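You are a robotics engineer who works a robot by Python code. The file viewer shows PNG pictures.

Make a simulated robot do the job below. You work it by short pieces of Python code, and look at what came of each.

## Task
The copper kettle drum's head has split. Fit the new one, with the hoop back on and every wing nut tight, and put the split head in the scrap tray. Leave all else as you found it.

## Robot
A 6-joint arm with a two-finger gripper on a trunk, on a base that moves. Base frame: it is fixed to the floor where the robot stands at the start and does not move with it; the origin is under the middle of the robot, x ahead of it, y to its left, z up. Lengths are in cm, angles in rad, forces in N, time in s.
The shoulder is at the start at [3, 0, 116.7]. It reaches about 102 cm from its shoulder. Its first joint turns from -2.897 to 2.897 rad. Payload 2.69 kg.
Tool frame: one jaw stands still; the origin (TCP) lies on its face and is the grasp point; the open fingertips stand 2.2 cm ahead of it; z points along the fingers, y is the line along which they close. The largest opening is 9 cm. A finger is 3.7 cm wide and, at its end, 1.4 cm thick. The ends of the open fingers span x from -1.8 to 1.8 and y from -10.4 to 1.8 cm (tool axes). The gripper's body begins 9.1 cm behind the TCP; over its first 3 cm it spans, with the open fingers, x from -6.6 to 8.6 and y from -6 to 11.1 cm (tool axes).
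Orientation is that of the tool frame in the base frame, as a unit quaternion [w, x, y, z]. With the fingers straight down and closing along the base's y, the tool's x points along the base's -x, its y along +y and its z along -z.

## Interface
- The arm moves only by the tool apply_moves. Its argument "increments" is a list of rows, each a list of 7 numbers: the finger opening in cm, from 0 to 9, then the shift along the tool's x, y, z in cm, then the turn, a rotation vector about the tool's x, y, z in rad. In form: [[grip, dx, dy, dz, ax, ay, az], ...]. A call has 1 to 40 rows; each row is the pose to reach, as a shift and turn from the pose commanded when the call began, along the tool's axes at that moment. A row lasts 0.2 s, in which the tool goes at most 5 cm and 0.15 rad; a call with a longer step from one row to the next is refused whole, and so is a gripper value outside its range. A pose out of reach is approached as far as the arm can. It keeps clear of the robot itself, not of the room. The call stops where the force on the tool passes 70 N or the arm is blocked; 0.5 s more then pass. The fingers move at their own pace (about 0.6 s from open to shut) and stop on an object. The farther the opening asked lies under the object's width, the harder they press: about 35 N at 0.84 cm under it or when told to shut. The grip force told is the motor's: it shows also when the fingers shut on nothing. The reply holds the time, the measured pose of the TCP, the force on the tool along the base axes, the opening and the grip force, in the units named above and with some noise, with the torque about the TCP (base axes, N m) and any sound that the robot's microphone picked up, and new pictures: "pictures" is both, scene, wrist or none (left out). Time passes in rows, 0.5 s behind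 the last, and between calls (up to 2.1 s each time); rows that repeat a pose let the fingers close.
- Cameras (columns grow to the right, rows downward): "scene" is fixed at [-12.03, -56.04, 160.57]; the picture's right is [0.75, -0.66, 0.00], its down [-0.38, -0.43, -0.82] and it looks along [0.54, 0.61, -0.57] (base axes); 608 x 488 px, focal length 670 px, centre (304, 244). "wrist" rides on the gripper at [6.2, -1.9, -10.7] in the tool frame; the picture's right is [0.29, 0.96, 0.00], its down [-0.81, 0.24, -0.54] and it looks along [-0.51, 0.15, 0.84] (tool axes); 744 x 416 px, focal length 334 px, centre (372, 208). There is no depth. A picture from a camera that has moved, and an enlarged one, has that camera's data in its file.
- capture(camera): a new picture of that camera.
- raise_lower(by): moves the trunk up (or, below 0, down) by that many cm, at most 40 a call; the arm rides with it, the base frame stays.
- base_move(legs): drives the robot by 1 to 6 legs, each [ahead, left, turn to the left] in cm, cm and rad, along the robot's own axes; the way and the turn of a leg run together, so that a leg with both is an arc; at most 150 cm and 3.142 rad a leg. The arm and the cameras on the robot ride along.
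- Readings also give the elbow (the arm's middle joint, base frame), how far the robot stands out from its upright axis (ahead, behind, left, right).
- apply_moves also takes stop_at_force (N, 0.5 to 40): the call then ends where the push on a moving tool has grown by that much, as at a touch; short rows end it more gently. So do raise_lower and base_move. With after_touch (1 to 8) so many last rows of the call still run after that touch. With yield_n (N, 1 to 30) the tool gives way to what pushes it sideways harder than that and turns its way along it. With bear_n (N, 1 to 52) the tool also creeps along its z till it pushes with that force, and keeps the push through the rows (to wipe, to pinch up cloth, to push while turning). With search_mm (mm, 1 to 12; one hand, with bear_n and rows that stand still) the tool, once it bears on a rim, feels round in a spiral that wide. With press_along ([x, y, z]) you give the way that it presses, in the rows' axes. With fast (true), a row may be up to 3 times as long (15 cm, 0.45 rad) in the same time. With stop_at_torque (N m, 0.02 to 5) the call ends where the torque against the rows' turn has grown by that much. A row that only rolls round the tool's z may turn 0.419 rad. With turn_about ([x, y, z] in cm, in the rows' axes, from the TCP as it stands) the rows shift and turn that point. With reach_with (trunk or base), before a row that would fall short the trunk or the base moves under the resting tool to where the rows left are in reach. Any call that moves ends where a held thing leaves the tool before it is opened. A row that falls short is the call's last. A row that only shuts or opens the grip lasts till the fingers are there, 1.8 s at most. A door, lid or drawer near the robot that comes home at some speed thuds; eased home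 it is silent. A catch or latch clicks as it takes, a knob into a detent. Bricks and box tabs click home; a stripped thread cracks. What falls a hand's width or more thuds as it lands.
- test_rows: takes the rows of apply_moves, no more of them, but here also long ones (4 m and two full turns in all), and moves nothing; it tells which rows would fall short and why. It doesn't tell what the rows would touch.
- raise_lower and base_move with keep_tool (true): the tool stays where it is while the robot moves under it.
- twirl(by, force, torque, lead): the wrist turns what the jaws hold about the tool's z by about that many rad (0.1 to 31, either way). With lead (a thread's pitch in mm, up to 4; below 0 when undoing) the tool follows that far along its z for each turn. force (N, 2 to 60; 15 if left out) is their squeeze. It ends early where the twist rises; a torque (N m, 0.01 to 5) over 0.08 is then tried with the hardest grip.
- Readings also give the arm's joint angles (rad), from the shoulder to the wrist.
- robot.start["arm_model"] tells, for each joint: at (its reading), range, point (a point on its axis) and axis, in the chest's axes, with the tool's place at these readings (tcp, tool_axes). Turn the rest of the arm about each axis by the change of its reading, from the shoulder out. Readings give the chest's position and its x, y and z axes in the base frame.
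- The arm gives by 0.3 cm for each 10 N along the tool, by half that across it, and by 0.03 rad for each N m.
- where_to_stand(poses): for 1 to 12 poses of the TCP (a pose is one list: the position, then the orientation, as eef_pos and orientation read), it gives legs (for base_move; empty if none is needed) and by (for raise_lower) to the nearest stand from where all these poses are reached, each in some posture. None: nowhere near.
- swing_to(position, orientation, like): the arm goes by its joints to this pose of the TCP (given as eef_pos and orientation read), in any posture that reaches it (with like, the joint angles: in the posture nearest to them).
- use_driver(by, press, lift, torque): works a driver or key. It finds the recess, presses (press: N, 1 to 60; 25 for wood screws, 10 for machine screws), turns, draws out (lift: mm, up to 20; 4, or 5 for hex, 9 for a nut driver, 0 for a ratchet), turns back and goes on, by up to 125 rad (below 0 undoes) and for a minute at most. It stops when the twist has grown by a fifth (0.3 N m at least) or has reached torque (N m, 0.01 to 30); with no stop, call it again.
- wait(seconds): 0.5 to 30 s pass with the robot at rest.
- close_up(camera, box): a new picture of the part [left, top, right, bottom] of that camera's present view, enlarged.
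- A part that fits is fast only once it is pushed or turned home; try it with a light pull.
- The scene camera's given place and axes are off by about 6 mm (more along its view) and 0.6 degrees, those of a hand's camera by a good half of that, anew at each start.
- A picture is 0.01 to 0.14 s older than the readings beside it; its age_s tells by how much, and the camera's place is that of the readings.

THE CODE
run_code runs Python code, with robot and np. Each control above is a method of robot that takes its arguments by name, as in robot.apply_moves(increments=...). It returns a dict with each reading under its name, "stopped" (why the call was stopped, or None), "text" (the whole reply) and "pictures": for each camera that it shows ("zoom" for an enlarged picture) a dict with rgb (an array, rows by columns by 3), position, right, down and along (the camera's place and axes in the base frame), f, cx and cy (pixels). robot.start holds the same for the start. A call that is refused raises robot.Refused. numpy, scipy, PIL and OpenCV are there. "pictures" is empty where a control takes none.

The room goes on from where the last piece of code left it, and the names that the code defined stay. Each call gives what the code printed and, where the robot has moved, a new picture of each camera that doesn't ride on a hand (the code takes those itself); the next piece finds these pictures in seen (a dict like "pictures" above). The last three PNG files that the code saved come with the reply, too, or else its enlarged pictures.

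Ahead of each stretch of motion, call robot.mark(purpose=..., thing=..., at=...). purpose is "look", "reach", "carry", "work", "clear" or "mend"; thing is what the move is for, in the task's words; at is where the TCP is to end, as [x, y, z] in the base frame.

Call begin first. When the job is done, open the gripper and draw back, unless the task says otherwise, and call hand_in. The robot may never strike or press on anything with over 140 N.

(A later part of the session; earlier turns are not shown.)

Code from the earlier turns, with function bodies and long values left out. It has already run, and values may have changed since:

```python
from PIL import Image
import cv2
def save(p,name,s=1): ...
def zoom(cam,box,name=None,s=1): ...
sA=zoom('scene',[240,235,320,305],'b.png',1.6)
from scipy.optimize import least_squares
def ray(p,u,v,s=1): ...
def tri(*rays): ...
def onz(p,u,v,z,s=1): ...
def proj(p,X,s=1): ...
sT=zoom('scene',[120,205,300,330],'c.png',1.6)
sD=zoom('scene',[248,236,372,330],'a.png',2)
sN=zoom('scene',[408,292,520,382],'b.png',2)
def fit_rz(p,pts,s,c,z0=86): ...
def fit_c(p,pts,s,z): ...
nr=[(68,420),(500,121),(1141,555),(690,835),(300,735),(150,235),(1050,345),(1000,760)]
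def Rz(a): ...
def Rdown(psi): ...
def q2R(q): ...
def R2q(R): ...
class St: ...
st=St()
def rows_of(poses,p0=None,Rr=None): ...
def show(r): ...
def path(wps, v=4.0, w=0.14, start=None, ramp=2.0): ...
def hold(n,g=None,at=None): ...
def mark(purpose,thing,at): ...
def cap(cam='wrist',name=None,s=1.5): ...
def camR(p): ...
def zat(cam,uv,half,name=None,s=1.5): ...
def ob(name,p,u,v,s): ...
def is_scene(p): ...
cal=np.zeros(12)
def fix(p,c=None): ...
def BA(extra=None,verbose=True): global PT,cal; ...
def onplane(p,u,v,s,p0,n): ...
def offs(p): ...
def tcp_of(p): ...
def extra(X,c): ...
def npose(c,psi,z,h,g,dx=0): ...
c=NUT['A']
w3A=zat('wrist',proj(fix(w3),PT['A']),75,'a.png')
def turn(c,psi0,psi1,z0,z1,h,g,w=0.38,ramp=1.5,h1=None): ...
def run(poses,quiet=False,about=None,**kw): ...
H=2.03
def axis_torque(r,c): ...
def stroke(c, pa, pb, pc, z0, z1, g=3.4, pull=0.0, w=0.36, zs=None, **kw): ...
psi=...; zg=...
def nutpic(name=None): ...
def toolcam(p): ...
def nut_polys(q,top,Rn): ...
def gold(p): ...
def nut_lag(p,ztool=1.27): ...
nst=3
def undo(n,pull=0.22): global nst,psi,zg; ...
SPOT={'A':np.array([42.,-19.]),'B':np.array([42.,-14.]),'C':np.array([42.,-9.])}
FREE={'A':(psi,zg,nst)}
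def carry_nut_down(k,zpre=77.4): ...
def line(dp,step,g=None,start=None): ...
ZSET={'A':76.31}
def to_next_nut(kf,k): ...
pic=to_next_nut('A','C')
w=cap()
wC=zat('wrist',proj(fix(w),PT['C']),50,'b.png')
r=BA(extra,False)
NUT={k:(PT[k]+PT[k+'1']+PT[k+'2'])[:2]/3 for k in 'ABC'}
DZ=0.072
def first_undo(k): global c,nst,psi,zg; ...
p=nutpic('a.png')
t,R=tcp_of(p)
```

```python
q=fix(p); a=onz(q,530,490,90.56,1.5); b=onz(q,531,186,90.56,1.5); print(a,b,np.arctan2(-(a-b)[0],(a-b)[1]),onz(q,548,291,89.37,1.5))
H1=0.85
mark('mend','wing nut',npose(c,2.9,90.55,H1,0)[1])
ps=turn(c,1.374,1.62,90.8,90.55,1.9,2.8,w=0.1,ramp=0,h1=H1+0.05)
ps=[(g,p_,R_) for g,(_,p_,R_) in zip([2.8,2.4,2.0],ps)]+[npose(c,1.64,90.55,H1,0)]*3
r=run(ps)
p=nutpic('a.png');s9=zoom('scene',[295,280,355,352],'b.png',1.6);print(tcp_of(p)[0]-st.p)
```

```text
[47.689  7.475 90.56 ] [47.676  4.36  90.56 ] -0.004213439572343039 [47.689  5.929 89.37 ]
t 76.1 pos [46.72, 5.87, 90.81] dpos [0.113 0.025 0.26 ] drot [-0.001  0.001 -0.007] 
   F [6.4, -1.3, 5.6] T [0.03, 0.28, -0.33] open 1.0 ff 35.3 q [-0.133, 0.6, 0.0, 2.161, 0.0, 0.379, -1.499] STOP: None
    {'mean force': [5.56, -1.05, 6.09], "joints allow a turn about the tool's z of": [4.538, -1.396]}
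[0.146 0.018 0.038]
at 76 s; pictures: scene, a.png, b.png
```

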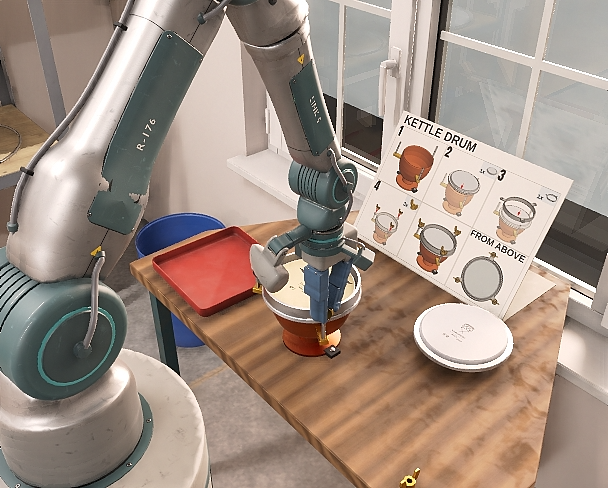

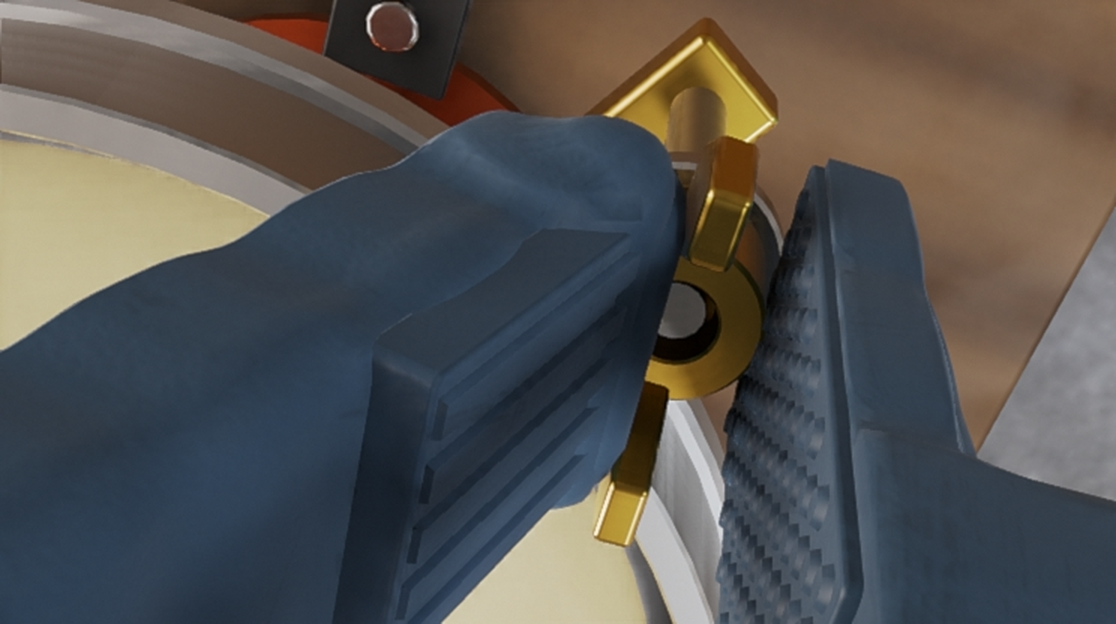

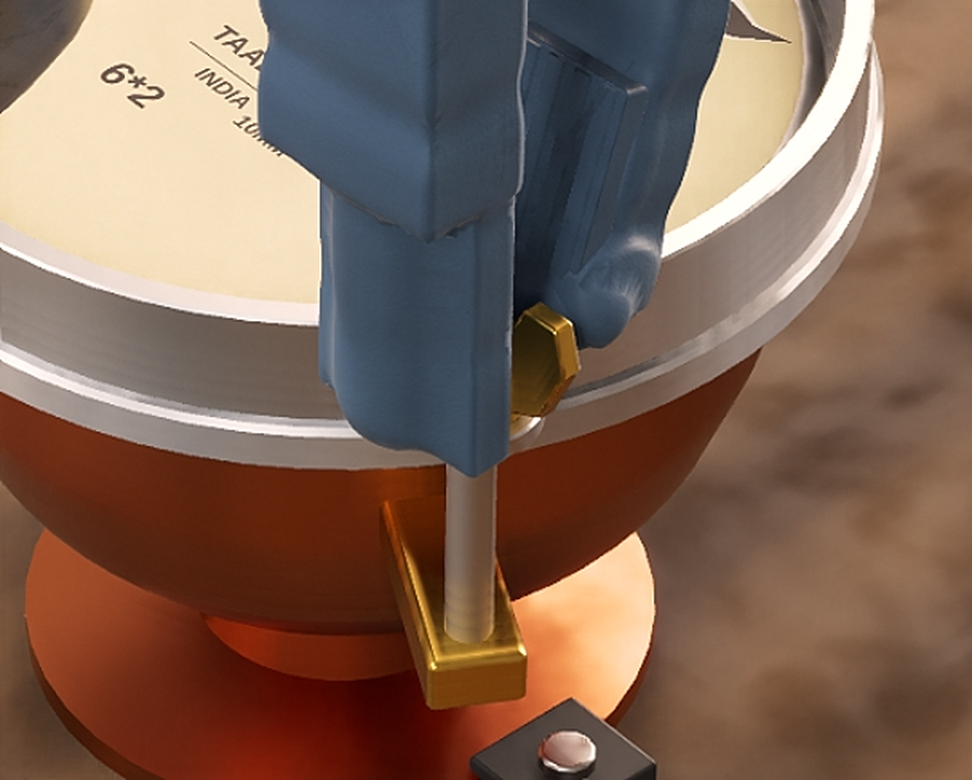

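```python
c=NUT['C']+np.array([0.14,0])
mark('work','wing nut',npose(c,2.9,90.6,H1,0)[1])
r=run(turn(c,1.64,2.0,90.58,90.62,H1,0,w=0.07,ramp=1),stop_at_torque=1.0); print(axis_torque(r,c))
p=nutpic('a.png');s9=zoom('scene',[295,280,355,352],'b.png',1.6);print(tcp_of(p)[0]-st.p)
```

```text
t 77.9 pos [46.81, 5.48, 90.72] dpos [-0.013 -0.07   0.1  ] drot [-0.005  0.01  -0.002] 
   F [3.2, 0.7, 3.4] T [-0.12, 0.22, -0.14] open 0.95 ff 34.6 q [-0.127, 0.602, 0.0, 2.154, -0.009, 0.391, -1.862] STOP: None
    {"joints allow a turn about the tool's z of": [4.887, -1.047]}
-0.13409112573553056
[0.152 0.013 0.117]
at 78 s; pictures: scene, a.png, b.png
```

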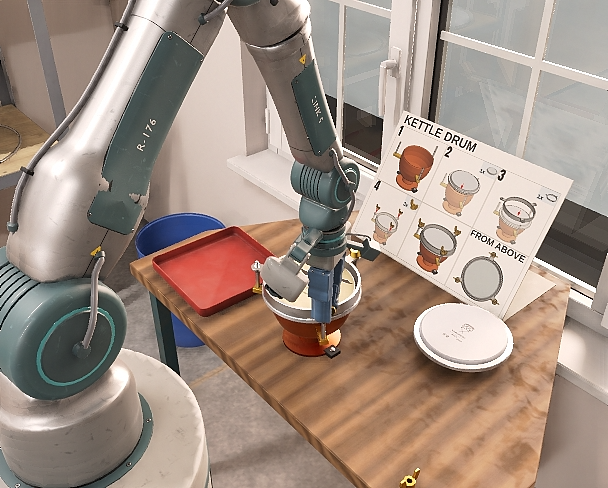

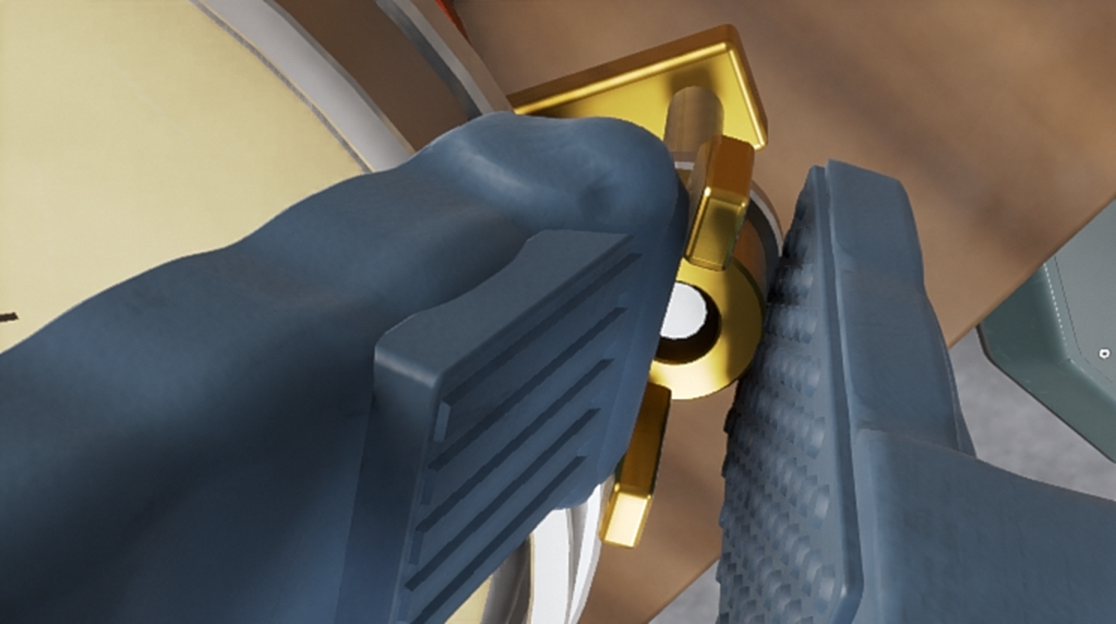

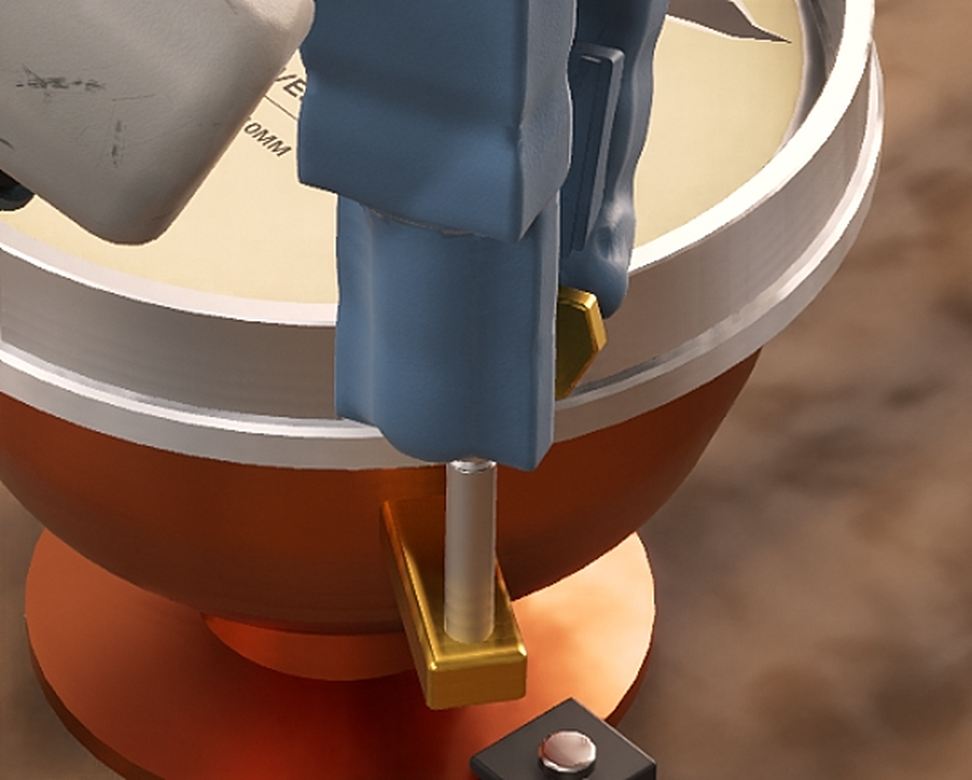

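```python
def side_to_tips(p_from,p_end,z):
    # finish the side-grip stroke at p_end, then a long stroke by the wing tips
    global psi,zg,nst
    if p_from<p_end: run(turn(c,p_from,p_end,z,z+0.03,H1,0,w=0.28,ramp=1),fast=True)
    pb=p_end-1.5*np.pi; z0=90.63
    ps=[npose(c,p_end,z0,H1,5.1),npose(c,p_end,z0,1.6,5.1),npose(c,p_end,z0,2.55,5.1),npose(c,p_end-0.05,z0,2.55,5.1)]
    ps+=turn(c,p_end-0.05,pb,z0,z0,2.55,5.1,w=0.43,ramp=1.5)+[npose(c,pb,z0,H+0.05,3.4)]+[npose(c,pb,z0,H,3.4)]*2
    ps+=turn(c,pb,p_end,z0,z0+1.5*DZ,H,3.4,w=0.36)
    r=run(ps,fast=True); psi=p_end-np.pi; zg=z0+1.5*DZ; nst=2
    print(nut_lag(nutpic()))
    assert not r['stopped'] and r['opening']>3.7
c=NUT['C']+np.array([0.18,0])
side_to_tips(2.0,2.95,90.62)
if not undo(5,pull=0): undo(3)
nutpic('a.png');zoom('scene',[295,280,355,352],'b.png',1.6)
```

```text
t 79.2 pos [47.49, 5.16, 90.69] dpos [0.016 0.091 0.04 ] drot [-0.006 -0.003 -0.005] 
   F [3.4, 2.1, 2.2] T [-0.24, 0.12, -0.06] open 0.95 ff 34.8 q [-0.117, 0.607, 0.0, 2.143, -0.016, 0.387, -2.815] STOP: None
    {"joints allow a turn about the tool's z of": [5.76, -0.175]}
t 87.8 pos [46.99, 4.01, 90.47] dpos [-0.259  0.099 -0.268] drot [-0.002  0.004  0.005] 
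   F [-0.2, 3.1, -3.3] T [-0.13, 0.08, 0.02] open 3.94 ff 19.7 q [-0.091, 0.606, 0.0, 2.154, -0.002, 0.384, -2.862] STOP: None
    {"joints allow a turn about the tool's z of": [5.76, -0.175]}
(np.float64(0.12), np.float64(-2.06), np.float64(-0.02), 9343)
3 z 90.81 dz [-0.024  0.121 -0.134] F [2.0, 0.7, 0.6] Tz -0.033 op 3.94 20.4 [   0.     -2.06   -0.02 9321.  ] None []
4 z 90.88 dz [-0.127  0.131 -0.207] F [2.0, 4.6, 0.6] Tz 0.002 op 3.94 20.8 [   0.06   -2.06   -0.03 9374.  ] None []
5 z 90.95 dz [-0.045 -0.027 -0.123] F [3.6, 3.1, 0.4] Tz -0.02 op 3.94 20.7 [   0.04   -2.06   -0.04 9407.  ] None []
6 z 91.03 dz [-0.038 -0.031 -0.179] F [2.4, 1.5, -1.0] Tz -0.048 op 3.92 20.7 [   0.     -2.06   -0.06 9843.  ] None []
7 z 91.1 dz [-0.008  0.016 -0.178] F [0.4, 1.9, -3.9] Tz 0.011 op 3.92 20.3 [   -0.02    -2.06    -0.08 10122.  ] None []
8 z 91.17 dz [-0.045 -0.017 -0.319] F [3.0, 4.3, -4.3] Tz -0.053 op 3.95 20.6 [   0.04   -2.06   -0.05 8974.  ] None []
9 z 91.24 dz [-0.191  0.044 -0.16 ] F [-1.0, -0.4, 0.8] Tz 0.012 op 3.92 19.6 [   0.02   -2.06   -0.07 8803.  ] None []
at 126 s; pictures: scene, a.png, b.png
```

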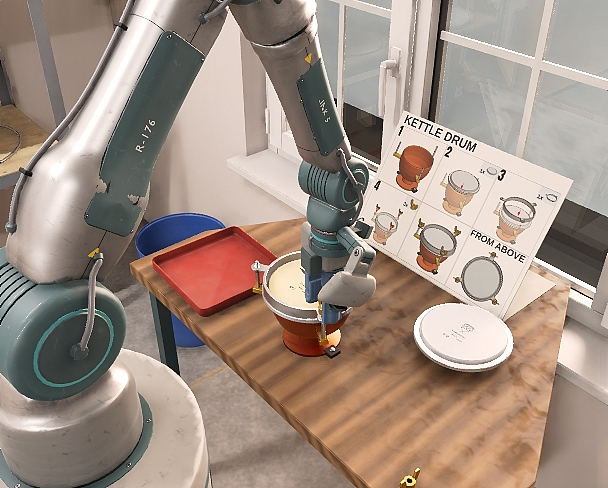

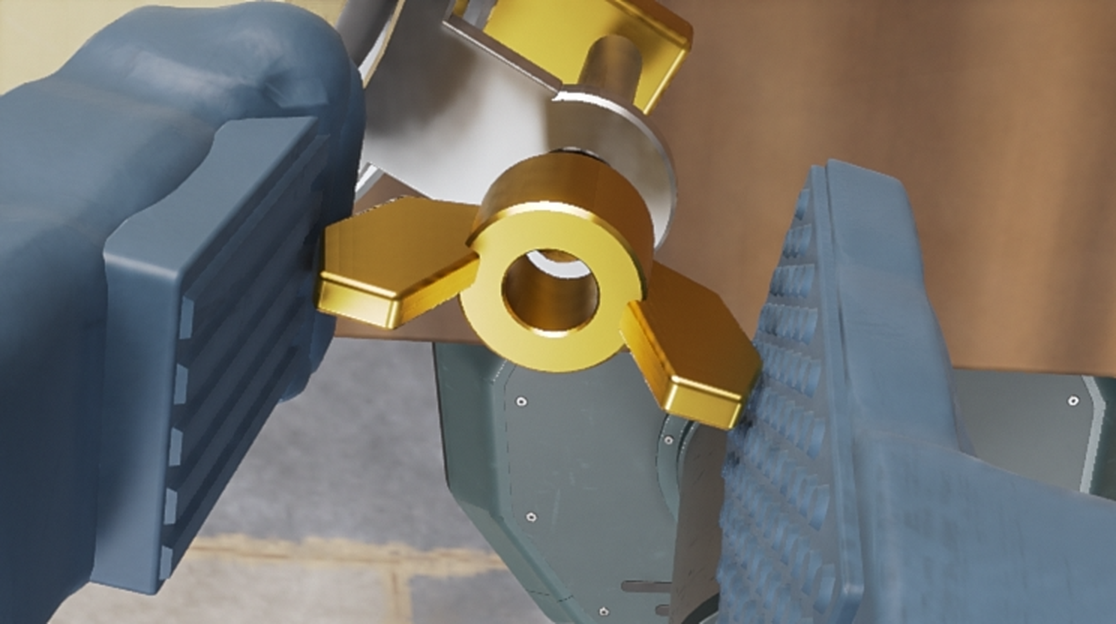

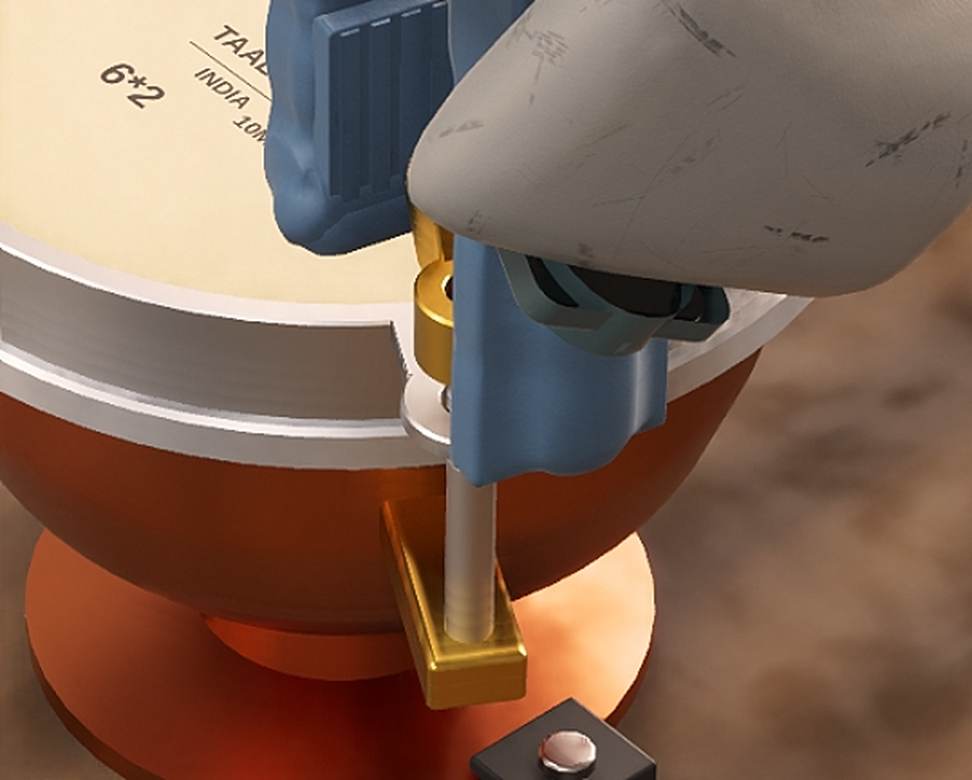

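```python
FREE['C']=(psi,zg,nst); NUT['C']=c.copy()
def set_nut(k):
    r=carry_nut_down(k,76.9); assert not r['stopped']
    r=run(line([0,0,-0.9],0.13),stop_at_force=3); print(st.p)
    ZSET[k]=st.p[2]; _,st.p,st.R=npose(SPOT[k],np.pi/2,st.p[2],H,0)
def leave_nut(kf):
    s=SPOT[kf]; z=st.p[2]
    mark('clear','wing nut',npose(s,np.pi/2,z+3.5,2.5,0)[1])
    ps=[npose(s,np.pi/2,z,H,5.1)]*2+[npose(s,np.pi/2,z+0.05,2.45,5.1),npose(s,np.pi/2,z+1.3,2.5,5.1),npose(s,np.pi/2,z+3.5,2.5,5.1)]
    run(ps,quiet=True); return cap()
set_nut('C')
pic=leave_nut('C'); save(pic,'a.png',1.5)
s=SPOT['C']; cc=NUT['B']; pB=-np.pi/2-0.02
mark('reach','wing nut',npose(cc,pB,90.6,H1,0)[1])
r=run(path([npose(s+[1,3],np.pi/2-0.5,91,2.5,3.2),npose(s+(cc-s)*0.6,-0.3,98,2.0,3.2),npose(cc,pB,93.8,1.6,3.2)]))
w=cap(); wB=zat('wrist',proj(fix(w),PT['B']),50,'b.png'); print(proj(fix(wB),[PT['B'],PT['B1'],PT['B2']],1.5),tcp_of(w)[0]-st.p); save(w,'c.png',1.5); wBfull=w
```

```text
t 130.2 pos [39.82, -23.69, 76.69] dpos [-0.15 -0.09 -0.21] drot [0.    0.003 0.   ] 
   F [0.3, -0.3, 0.1] T [0.0, 0.04, 0.0] open 3.92 ff 20.1 q [0.571, 0.941, 0.0, 2.08, -0.014, 0.119, -2.129] STOP: None
    {"joints allow a turn about the tool's z of": [5.236, -0.873]}
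t 131.7 pos [39.92, -23.55, 76.4] dpos [-0.051 -0.133 -0.023] drot [ 0.     0.    -0.002] 
   F [-1.4, 0.2, 1.3] T [0.02, 0.03, 0.03] open 3.92 ff 19.9 q [0.569, 0.948, 0.0, 2.079, -0.012, 0.113, -2.131] STOP: stopped in row 5: the force on the tool changed by as much as was asked; the commanded pose now lies on the row's line, as far along as the tool got
    {"joints allow a turn about the tool's z of": [5.236, -0.873], 'stopped in row 5': "the force on the tool changed by as much as was asked; the commanded pose now lies on the row's line, as far along as the tool got"}
[ 39.971 -23.417  76.423]
t 139.5 pos [65.14, 14.76, 93.76] dpos [-0.044 -0.004 -0.04 ] drot [0.003 0.003 0.   ] 
   F [-0.4, 0.0, 0.0] T [-0.02, 0.03, -0.01] open 3.25 ff 0.1 q [-0.232, 0.853, 0.0, 1.463, 0.002, 0.824, 1.822] STOP: None
    {"joints allow a turn about the tool's z of": [1.047, -4.712]}
[[560.087 310.766]
 [497.225 553.265]
 [596.5   169.448]] [-0.024 -0.011 -0.037]
at 139 s; pictures: scene, a.png, b.png, c.png
```

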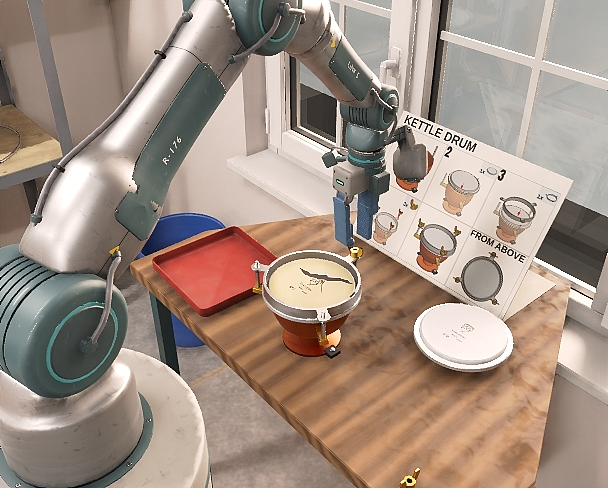

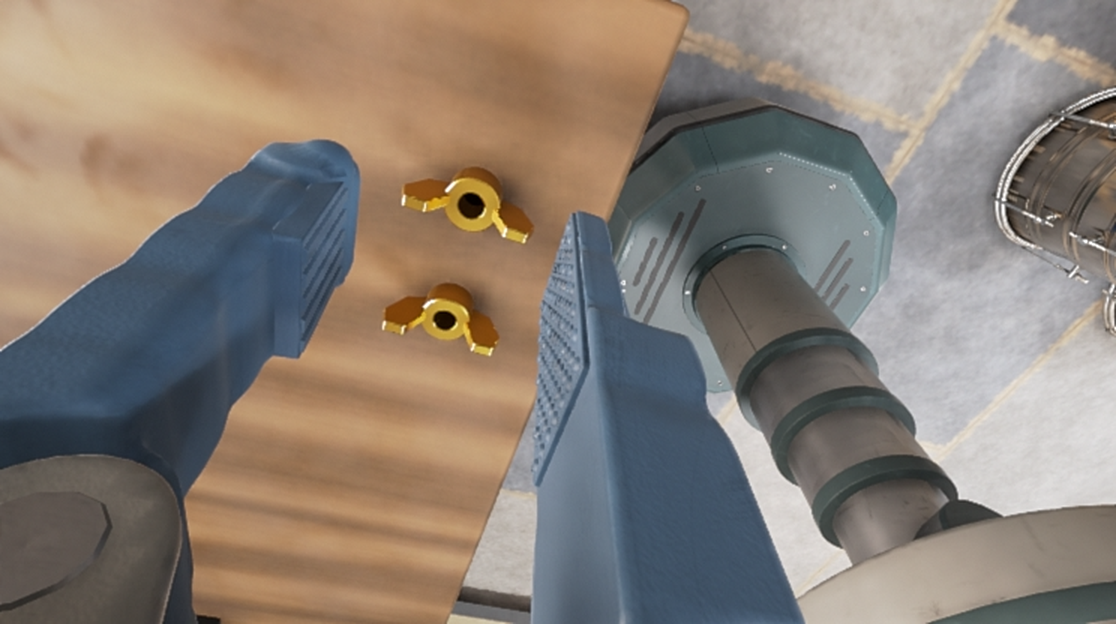

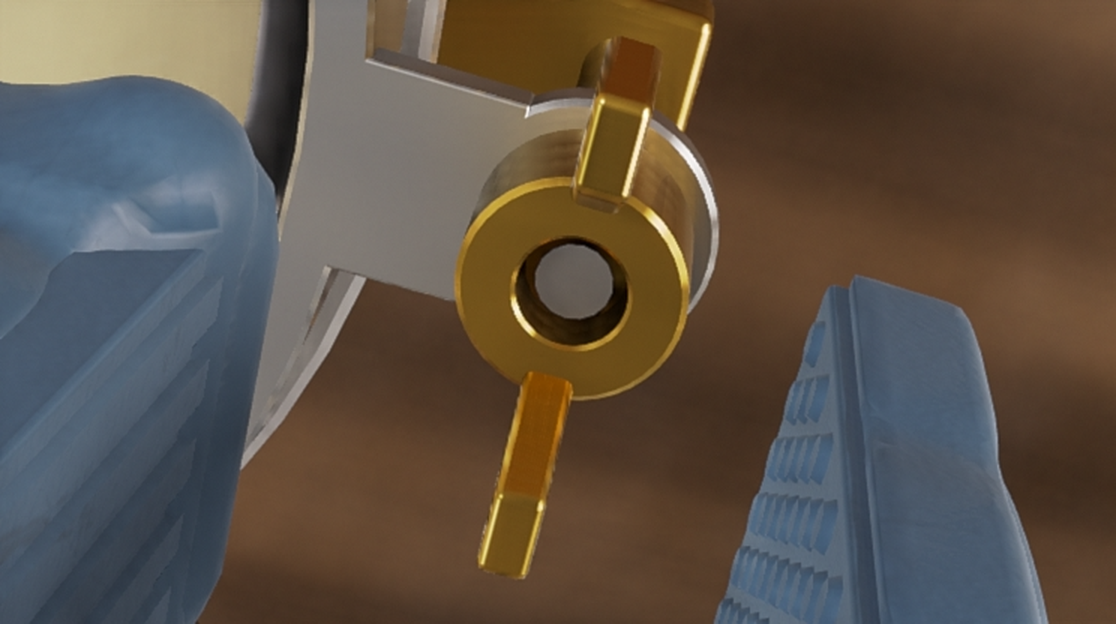

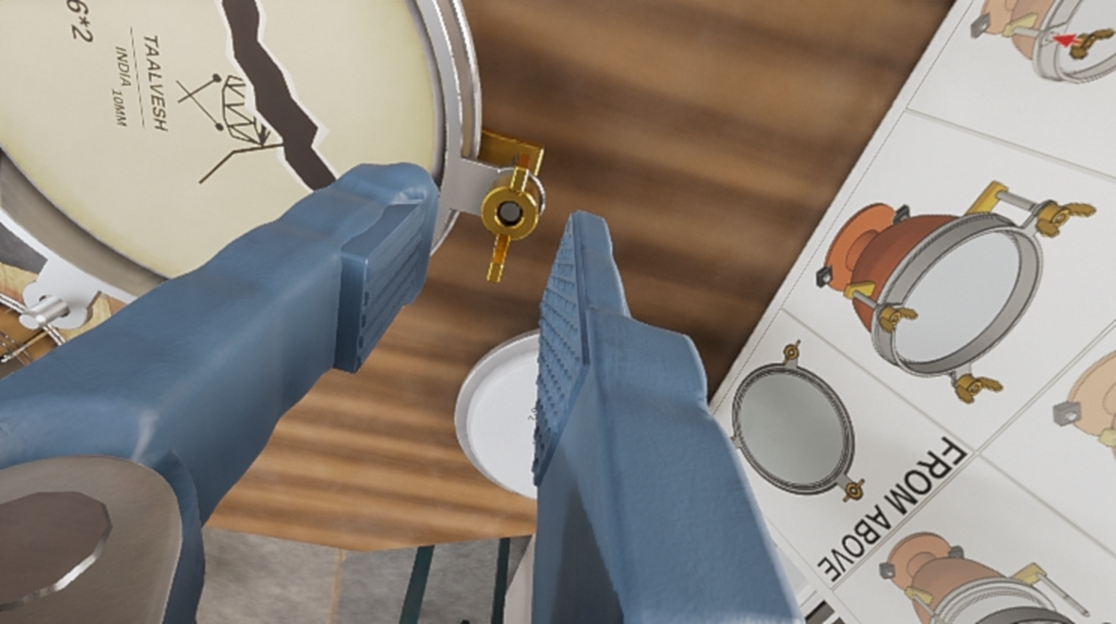

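```python
for n,u,v in [('B',571,292),('B1',511,536),('B2',613,150)]: ob(n,wB,u,v,1.5)
r=BA(extra,False); print(np.sqrt(np.mean(r.fun**2)),cal,PT['A'],PT['B'],PT['C'], onz(fix(wB),571,292,89.37,1.5))
wN=zat('wrist',(335,275),65,'a.png')
print([onz(fix(wBfull),u,v,73.8,1.5) for u,v in [(950,5),(710,400),(215,528),(350,550),(530,535)]])
```

```text
0.838637257862252 [ 0.218  0.137 -0.153  0.009 -0.001 -0.002  0.513 -0.26   1.394  0.012 -0.001 -0.   ] [47.915 24.335 89.344] [63.66  14.897 89.339] [47.512  5.922 89.357] [63.666 14.95  89.37 ]
[array([83.399, 26.349, 73.8  ]), array([82.831, -2.201, 73.8  ]), array([ 42.711, -30.931,  73.8  ]), array([ 55.833, -30.966,  73.8  ]), array([ 73.044, -23.465,  73.8  ])]
at 139 s; pictures: a.png
```

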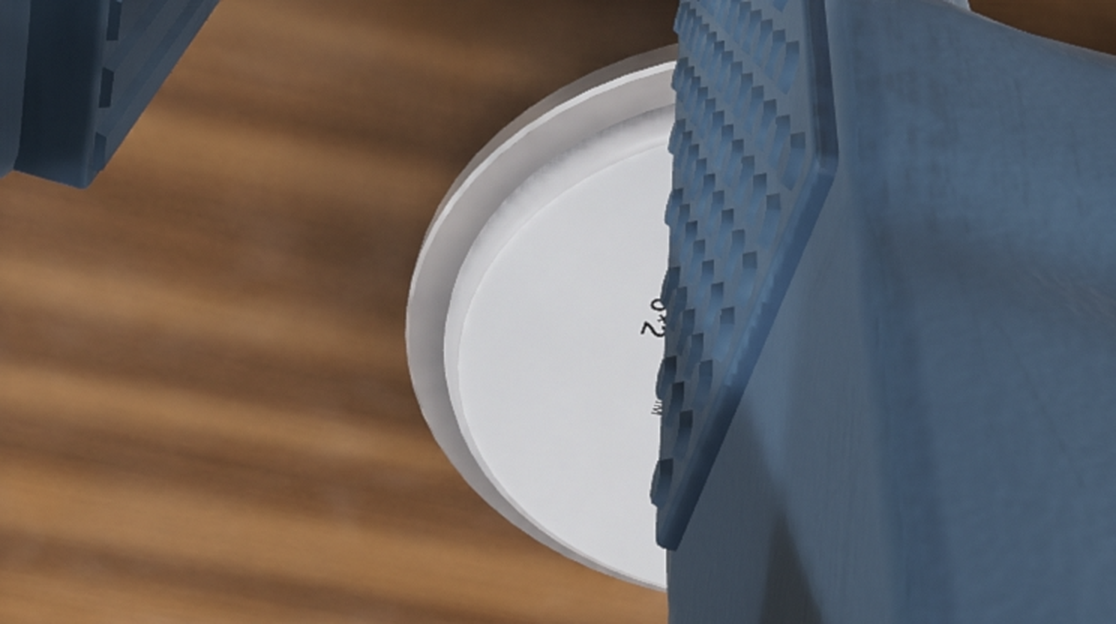

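```python
def fit_circle3(obs,x0):
    def f(q): return [np.linalg.norm(onz(p,u,v,q[2],s)[:2]-q[:2])-q[3] for p,s,pts in obs for u,v in pts]
    r=least_squares(f,x0); return r.x,np.abs(r.fun).max()
nw=[(676,60),(550,113),(455,195),(420,260),(407,330),(420,410),(470,485),(550,548),(665,591)]
print('new ring',fit_circle3([(fix(wN),1.5,nw),(fix(sN),2,nr)],[72,-5,77,9]),tri(ray(fix(wN),653,329,1.5),ray(fix(sN),428,483,2)))
c=NUT['B']=np.array([63.66,14.9])
ps=path([npose(c,pB,90.62,1.3,3.2)],v=1.3,ramp=1.5)+[npose(c,pB,90.62,H1,1.8)]+[npose(c,pB,90.62,H1,0)]*2
r=run(ps)
assert not r['stopped'] and 0.7<r['opening']<1.7 and np.linalg.norm(r['contact_force'])<14
mark('work','wing nut',npose(c,2.95,91.4,H,0)[1])
r=run(turn(c,pB,pB+0.6,90.62,90.63,H1,0,w=0.12,ramp=0)+turn(c,pB+0.6,2.95,90.63,90.72,H1,0,w=0.33,ramp=1),fast=True,stop_at_torque=1.1)
p=nutpic('a.png');print(tcp_of(p)[0]-st.p)
```

```text
new ring (array([72.159, -5.19 , 77.028,  8.944]), np.float64(0.15807434500739426)) (array([68.706, -4.266, 77.869]), [0.06, 0.06])
t 141.5 pos [64.46, 14.82, 90.71] dpos [-0.05  -0.063  0.09 ] drot [-0.    -0.011 -0.003] 
   F [1.6, 0.5, 1.2] T [-0.01, -0.36, 0.01] open 0.93 ff 35.0 q [-0.239, 0.887, 0.0, 1.499, -0.005, 0.742, 1.834] STOP: None
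    {'mean force': [1.04, 0.04, 0.85], "joints allow a turn about the tool's z of": [1.047, -4.712]}
t 145.7 pos [63.57, 14.1, 90.82] dpos [0.072 0.034 0.1  ] drot [-0.01   0.001  0.001] 
   F [8.7, -2.6, -0.7] T [-0.37, 0.02, -0.1] open 0.93 ff 34.7 q [-0.232, 0.867, 0.0, 1.534, -0.016, 0.737, -2.709] STOP: None
    {"joints allow a turn about the tool's z of": [5.585, -0.175]}
[0.086 0.041 0.061]
at 146 s; pictures: scene, a.png
```

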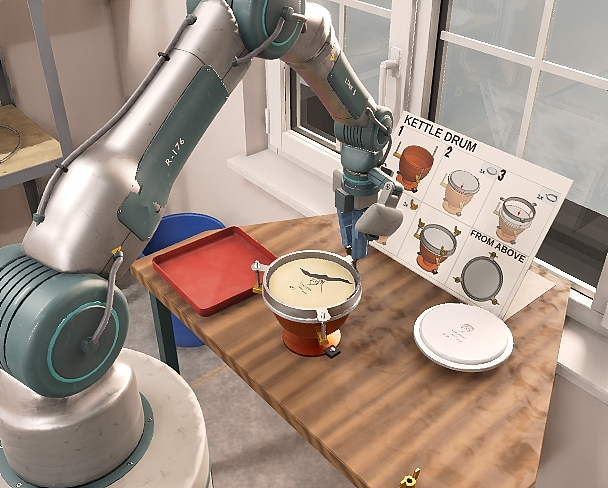

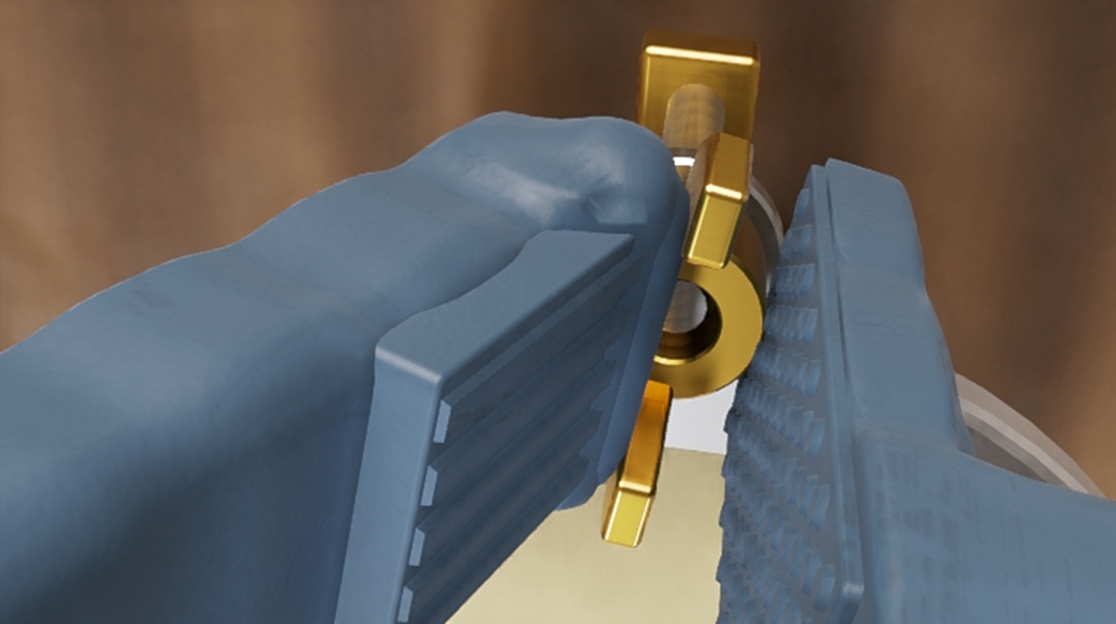

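```python
c=NUT['B']=np.array([63.72,14.88])
p_end=2.95; pb=p_end-1.5*np.pi; z0=90.71
ps=[npose(c,p_end,z0,H1,5.1),npose(c,p_end,z0,1.6,5.1),npose(c,p_end,z0,2.55,5.1),npose(c,p_end-0.05,z0,2.55,5.1)]
ps+=turn(c,p_end-0.05,pb,z0,z0,2.55,5.1,w=0.43,ramp=1.5)+[npose(c,pb,z0,H+0.05,3.4)]+[npose(c,pb,z0,H,3.4)]*2
ps+=turn(c,pb,p_end,z0,z0+1.5*DZ,H,3.4,w=0.36)
r=run(ps,fast=True); psi=p_end-np.pi; zg=z0+1.5*DZ; nst=3
assert not r['stopped'] and r['opening']>3.7
if not undo(4,pull=0): undo(3,pull=0.25)
nutpic('a.png');zoom('scene',[330,220,385,275],'b.png',1.6)
```

```text
t 154.4 pos [63.25, 12.72, 90.64] dpos [-0.083 -0.167 -0.178] drot [-0.006  0.001  0.001] 
   F [4.1, -2.2, -0.6] T [-0.27, -0.02, -0.14] open 3.97 ff 19.7 q [-0.213, 0.859, 0.0, 1.557, -0.009, 0.723, -2.73] STOP: None
    {"joints allow a turn about the tool's z of": [5.76, -0.175]}
4 z 90.89 dz [-0.094 -0.057 -0.225] F [1.5, -1.9, -1.9] Tz -0.013 op 3.92 20.4 [   0.02   -2.02   -0.03 8614.  ] None []
5 z 90.96 dz [ 0.022 -0.134 -0.157] F [2.4, -3.4, 0.8] Tz -0.029 op 3.94 19.2 [   0.02   -2.02   -0.03 8688.  ] None []
6 z 91.03 dz [-0.022 -0.05  -0.051] F [3.5, -2.8, 0.0] Tz -0.089 op 3.94 21.7 [   0.02   -2.02   -0.03 8891.  ] None []
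7 z 91.11 dz [ 0.081 -0.161 -0.081] F [4.9, -3.2, -0.3] Tz -0.04 op 3.99 19.2 [  -0.02   -2.02   -0.03 9100.  ] None []
8 z 91.18 dz [-0.066 -0.041 -0.408] F [5.7, -2.1, -7.2] Tz -0.058 op 3.98 20.6 [   0.02   -2.02   -0.03 9454.  ] None []
9 z 91.25 dz [-0.195 -0.001 -0.029] F [-0.4, -0.1, -1.0] Tz -0.008 op 3.97 19.4 [   0.     -2.02   -0.07 9602.  ] None []
at 187 s; pictures: scene, a.png, b.png
```

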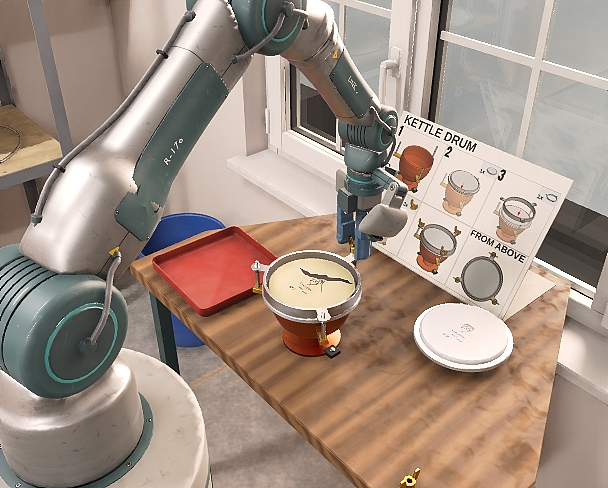

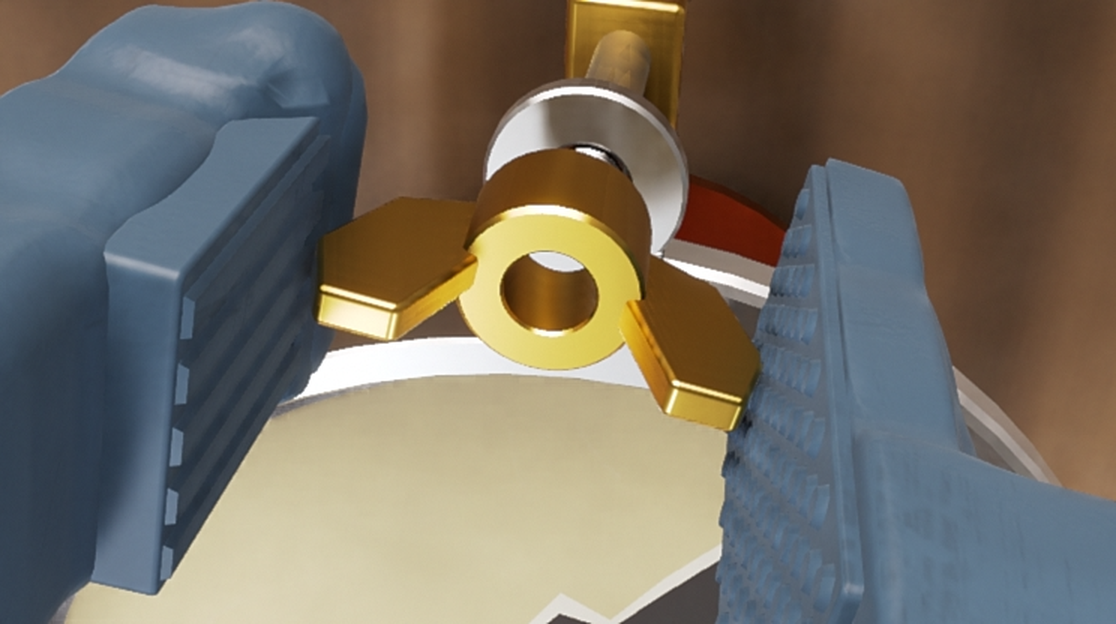

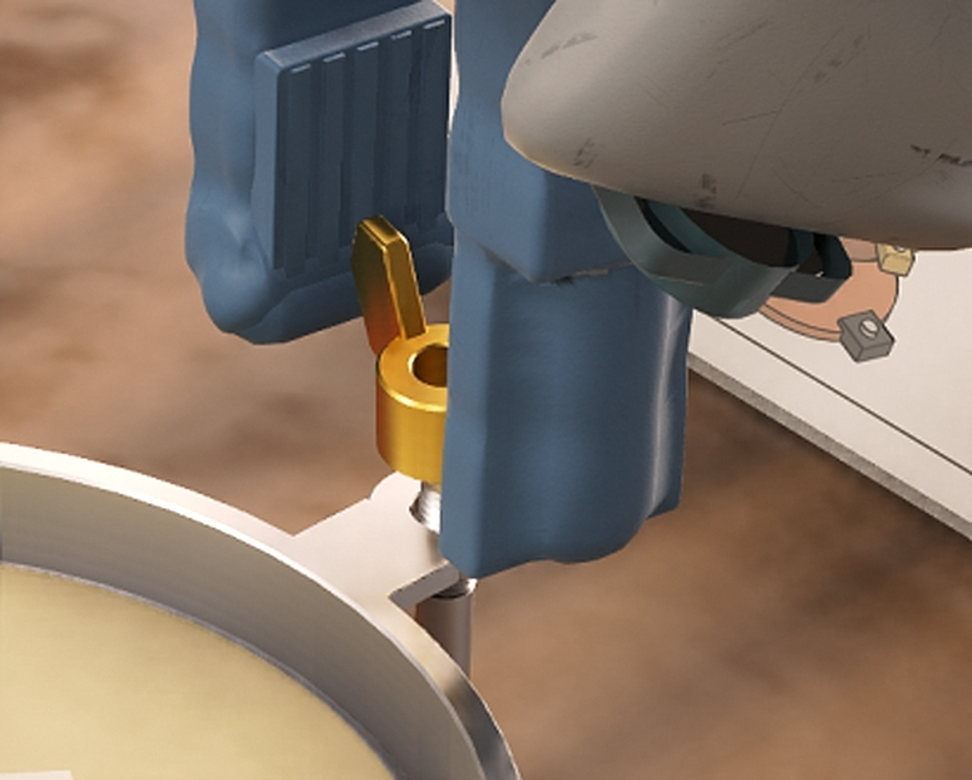

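```python
FREE['B']=(psi,zg,nst)
set_nut('B')
picN=leave_nut('B'); save(picN,'a.png',1.5)
sD2=zoom('scene',[248,236,372,330])
NUT['A']=np.array([47.98,24.33])
DC=(NUT['A']+NUT['B']+NUT['C'])/3; print(DC)
PSH=-0.02
mark('reach','hoop',npose(DC,PSH,88.1,8.8,0)[1])
s=SPOT['B']
r=run(path([npose(s+[0.5,3],np.pi/2-0.3,91,2.5,1.4),(1.4,[49,10,97],Rdown(0.55)),npose(DC,PSH,91.3,9.1,1.4)]))
wH=cap('wrist','b.png'); print(tcp_of(wH)[0]-st.p)
sH=zoom('scene',[248,226,372,326],'c.png',2)
```

```text
t 191.5 pos [42.34, -14.38, 76.88] dpos [-0.13  0.02 -0.02] drot [ 0.001 -0.001  0.   ] 
   F [0.1, 0.5, 0.7] T [-0.03, 0.03, 0.0] open 3.97 ff 19.5 q [0.353, 0.925, 0.0, 2.143, 0.016, 0.07, -1.939] STOP: None
    {"joints allow a turn about the tool's z of": [5.061, -1.222]}
t 193.0 pos [42.27, -14.37, 76.42] dpos [-0.041 -0.058 -0.008] drot [-0.     0.    -0.001] 
   F [1.1, 0.3, 1.0] T [0.01, 0.0, 0.01] open 3.97 ff 20.1 q [0.351, 0.937, 0.0, 2.136, 0.017, 0.066, -1.939] STOP: stopped in row 5: the force on the tool changed by as much as was asked; the commanded pose now lies on the row's line, as far along as the tool got
    {"joints allow a turn about the tool's z of": [5.061, -1.222], 'stopped in row 5': "the force on the tool changed by as much as was asked; the commanded pose now lies on the row's line, as far along as the tool got"}
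[ 42.311 -14.312  76.428]
[53.112 15.038]
t 199.0 pos [53.37, 24.24, 91.22] dpos [ 0.076  0.104 -0.08 ] drot [-0.    -0.004  0.   ] 
   F [-0.1, -0.8, -0.4] T [0.01, -0.01, 0.0] open 1.44 ff 0.0 q [-0.449, 0.749, 0.0, 1.78, -0.003, 0.607, 0.471] STOP: None
    {"joints allow a turn about the tool's z of": [2.443, -3.491]}
[ 0.055 -0.007  0.068]
at 199 s; pictures: scene, a.png, b.png, c.png
```

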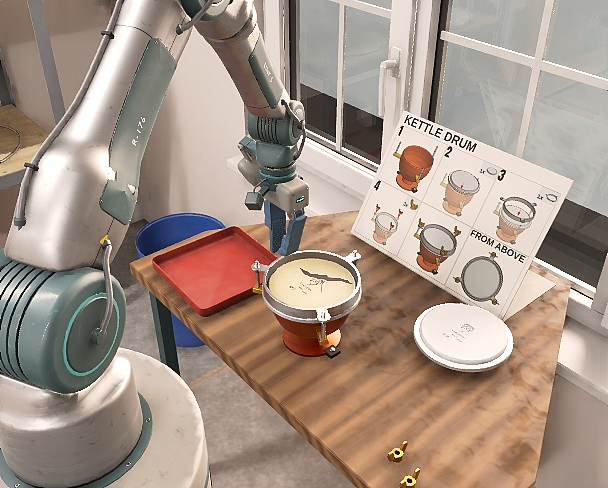

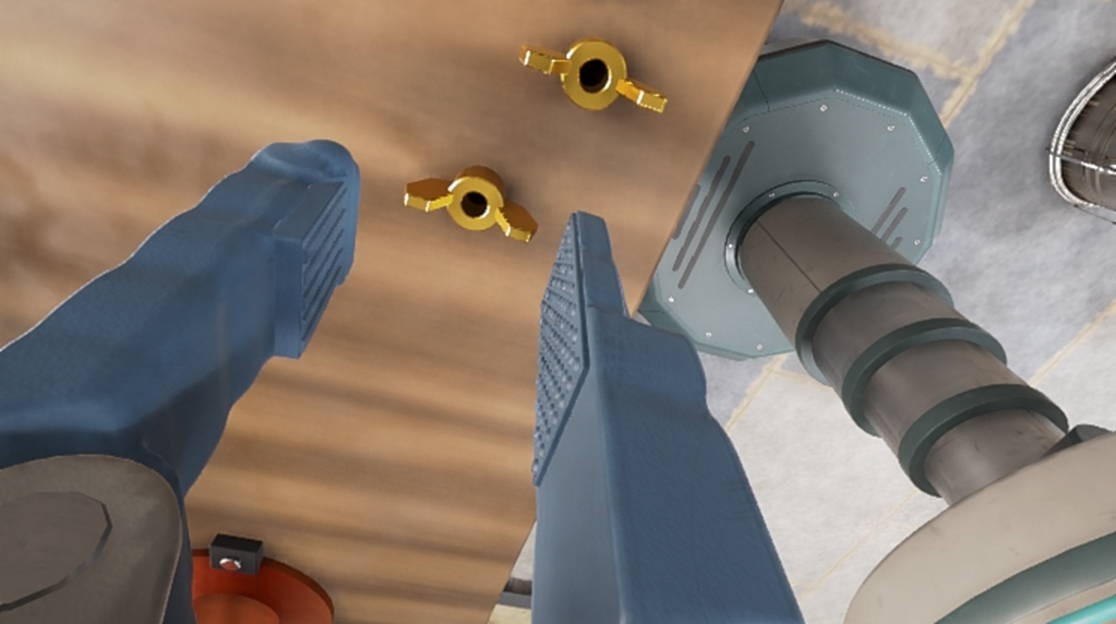

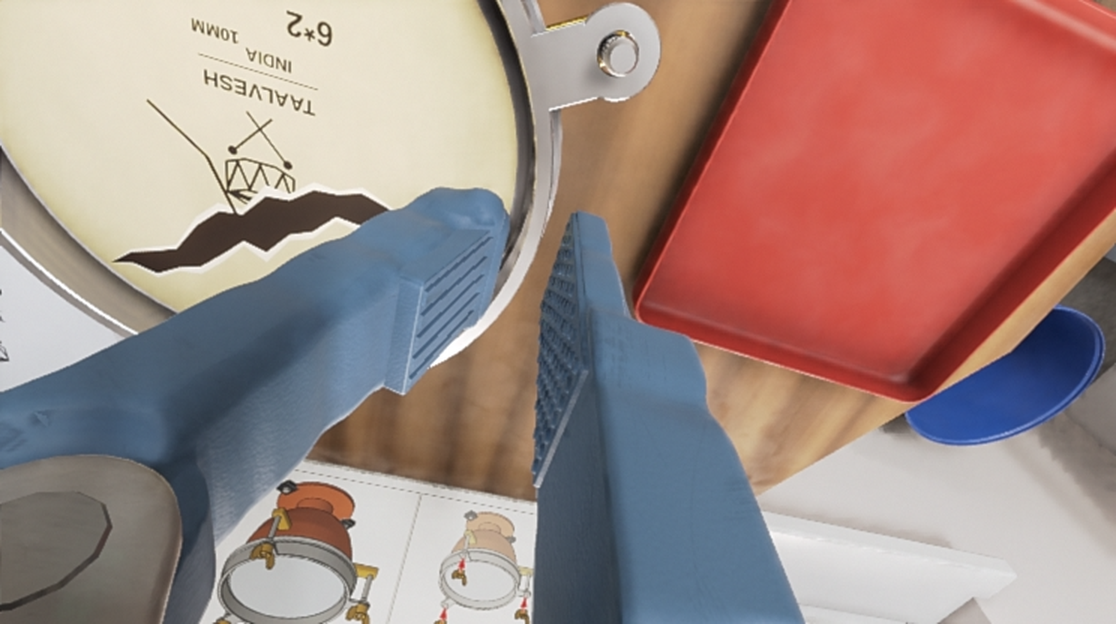

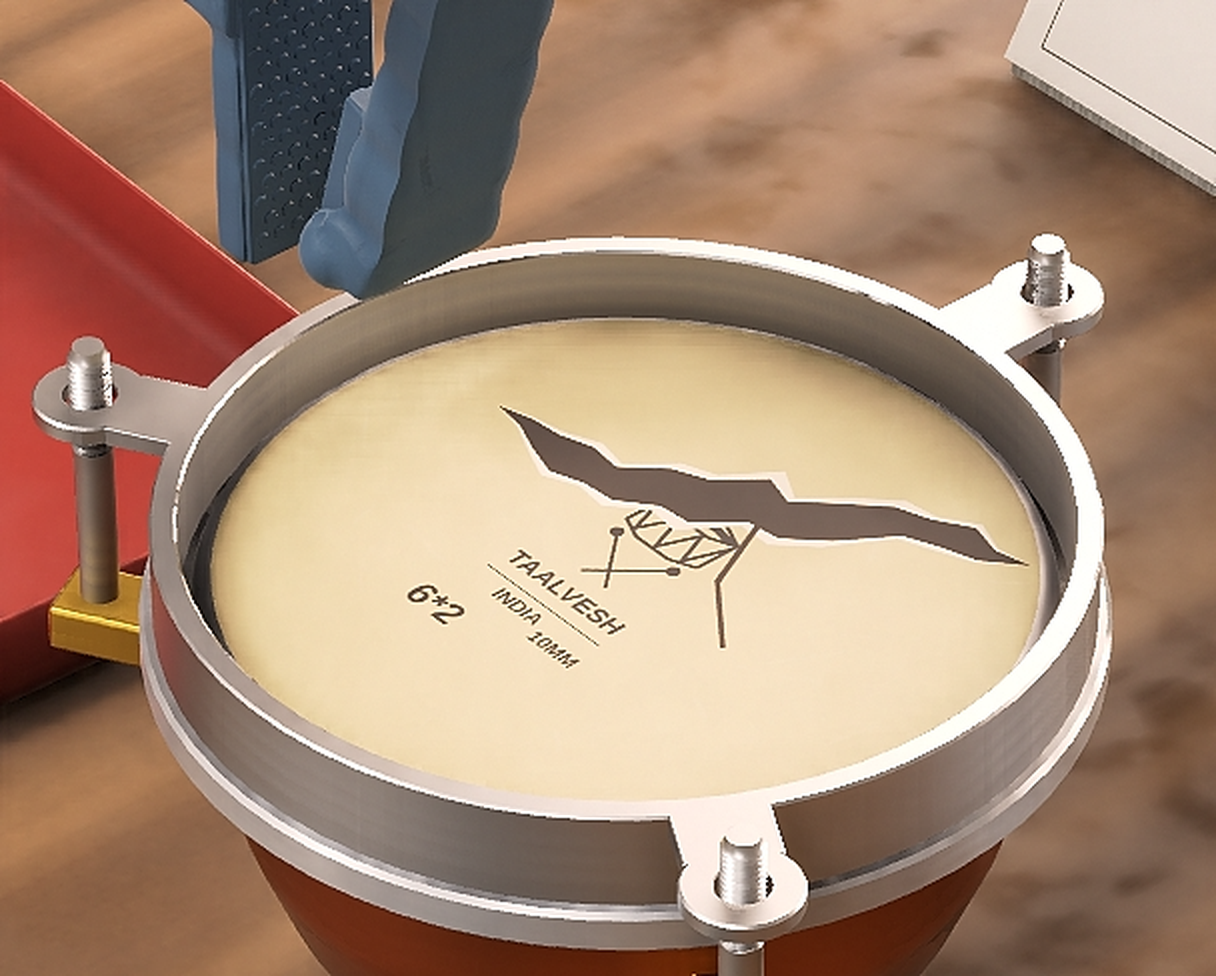

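```python
def circ(c,r,z,n=240,a0=0,a1=2*np.pi):
    a=np.linspace(a0,a1,n); return np.c_[c[0]+r*np.cos(a),c[1]+r*np.sin(a),np.full(n,z)]
def overlay(p,curves,name,s=1.5,q=None):
    im=np.array(Image.fromarray(np.asarray(p['rgb']).astype(np.uint8)).resize((int(p['rgb'].shape[1]*s),int(p['rgb'].shape[0]*s)),Image.LANCZOS))
    q=fix(p) if q is None else q
    cols=[(255,0,0),(0,200,0),(0,0,255),(255,0,255),(0,200,200),(255,140,0)]
    for i,X in enumerate(curves):
        X=np.atleast_2d(X); ok=(X-q['position'])@q['along']>0.5
        for u,v in proj(q,X[ok],s):
            if abs(u)<5000 and abs(v)<5000: cv2.circle(im,(int(round(u)),int(round(v))),1,cols[i%6],-1)
    Image.fromarray(im).save(name)
wHz=zoom('wrist',[180,0,540,240])
overlay(wHz,[circ(DC,8.77,87.95),circ(DC,8.26,87.95),circ(DC,8.95,85.9),circ(NUT['A'],0.3,89.1,12)],'a.png')
print(tri(ray(fix(wH),288,165,1.5),ray(fix(wBfull),217,78,1.5),ray(fix(sA),831,507,1.6)),tri(ray(fix(wH),147,99,1.5),ray(fix(wBfull),201,183,1.5),ray(fix(sD),723,579,2)))
print('tray',onz(fix(wH),636,318,76.5,1.5),onz(fix(wH),925,400,76.5,1.5),tri(ray(fix(wH),925,400,1.5),ray(fix(sT),620,167,1.6)),'card',onz(fix(wH),310,462,73.8,1.5),onz(fix(wH),533,499,73.8,1.5))
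```

```text
(array([53.492, 15.832, 86.854]), [0.08, 0.1, 0.04]) (array([52.628, 11.99 , 86.868]), [0.1, 0.11, 0.02])
tray [61.748 31.584 76.5  ] [62.642 52.786 76.5  ] (array([61.481, 50.441, 78.416]), [0.07, 0.07]) card [83.89  11.553 73.8  ] [83.412 30.428 73.8  ]
at 199 s; pictures: a.png
```

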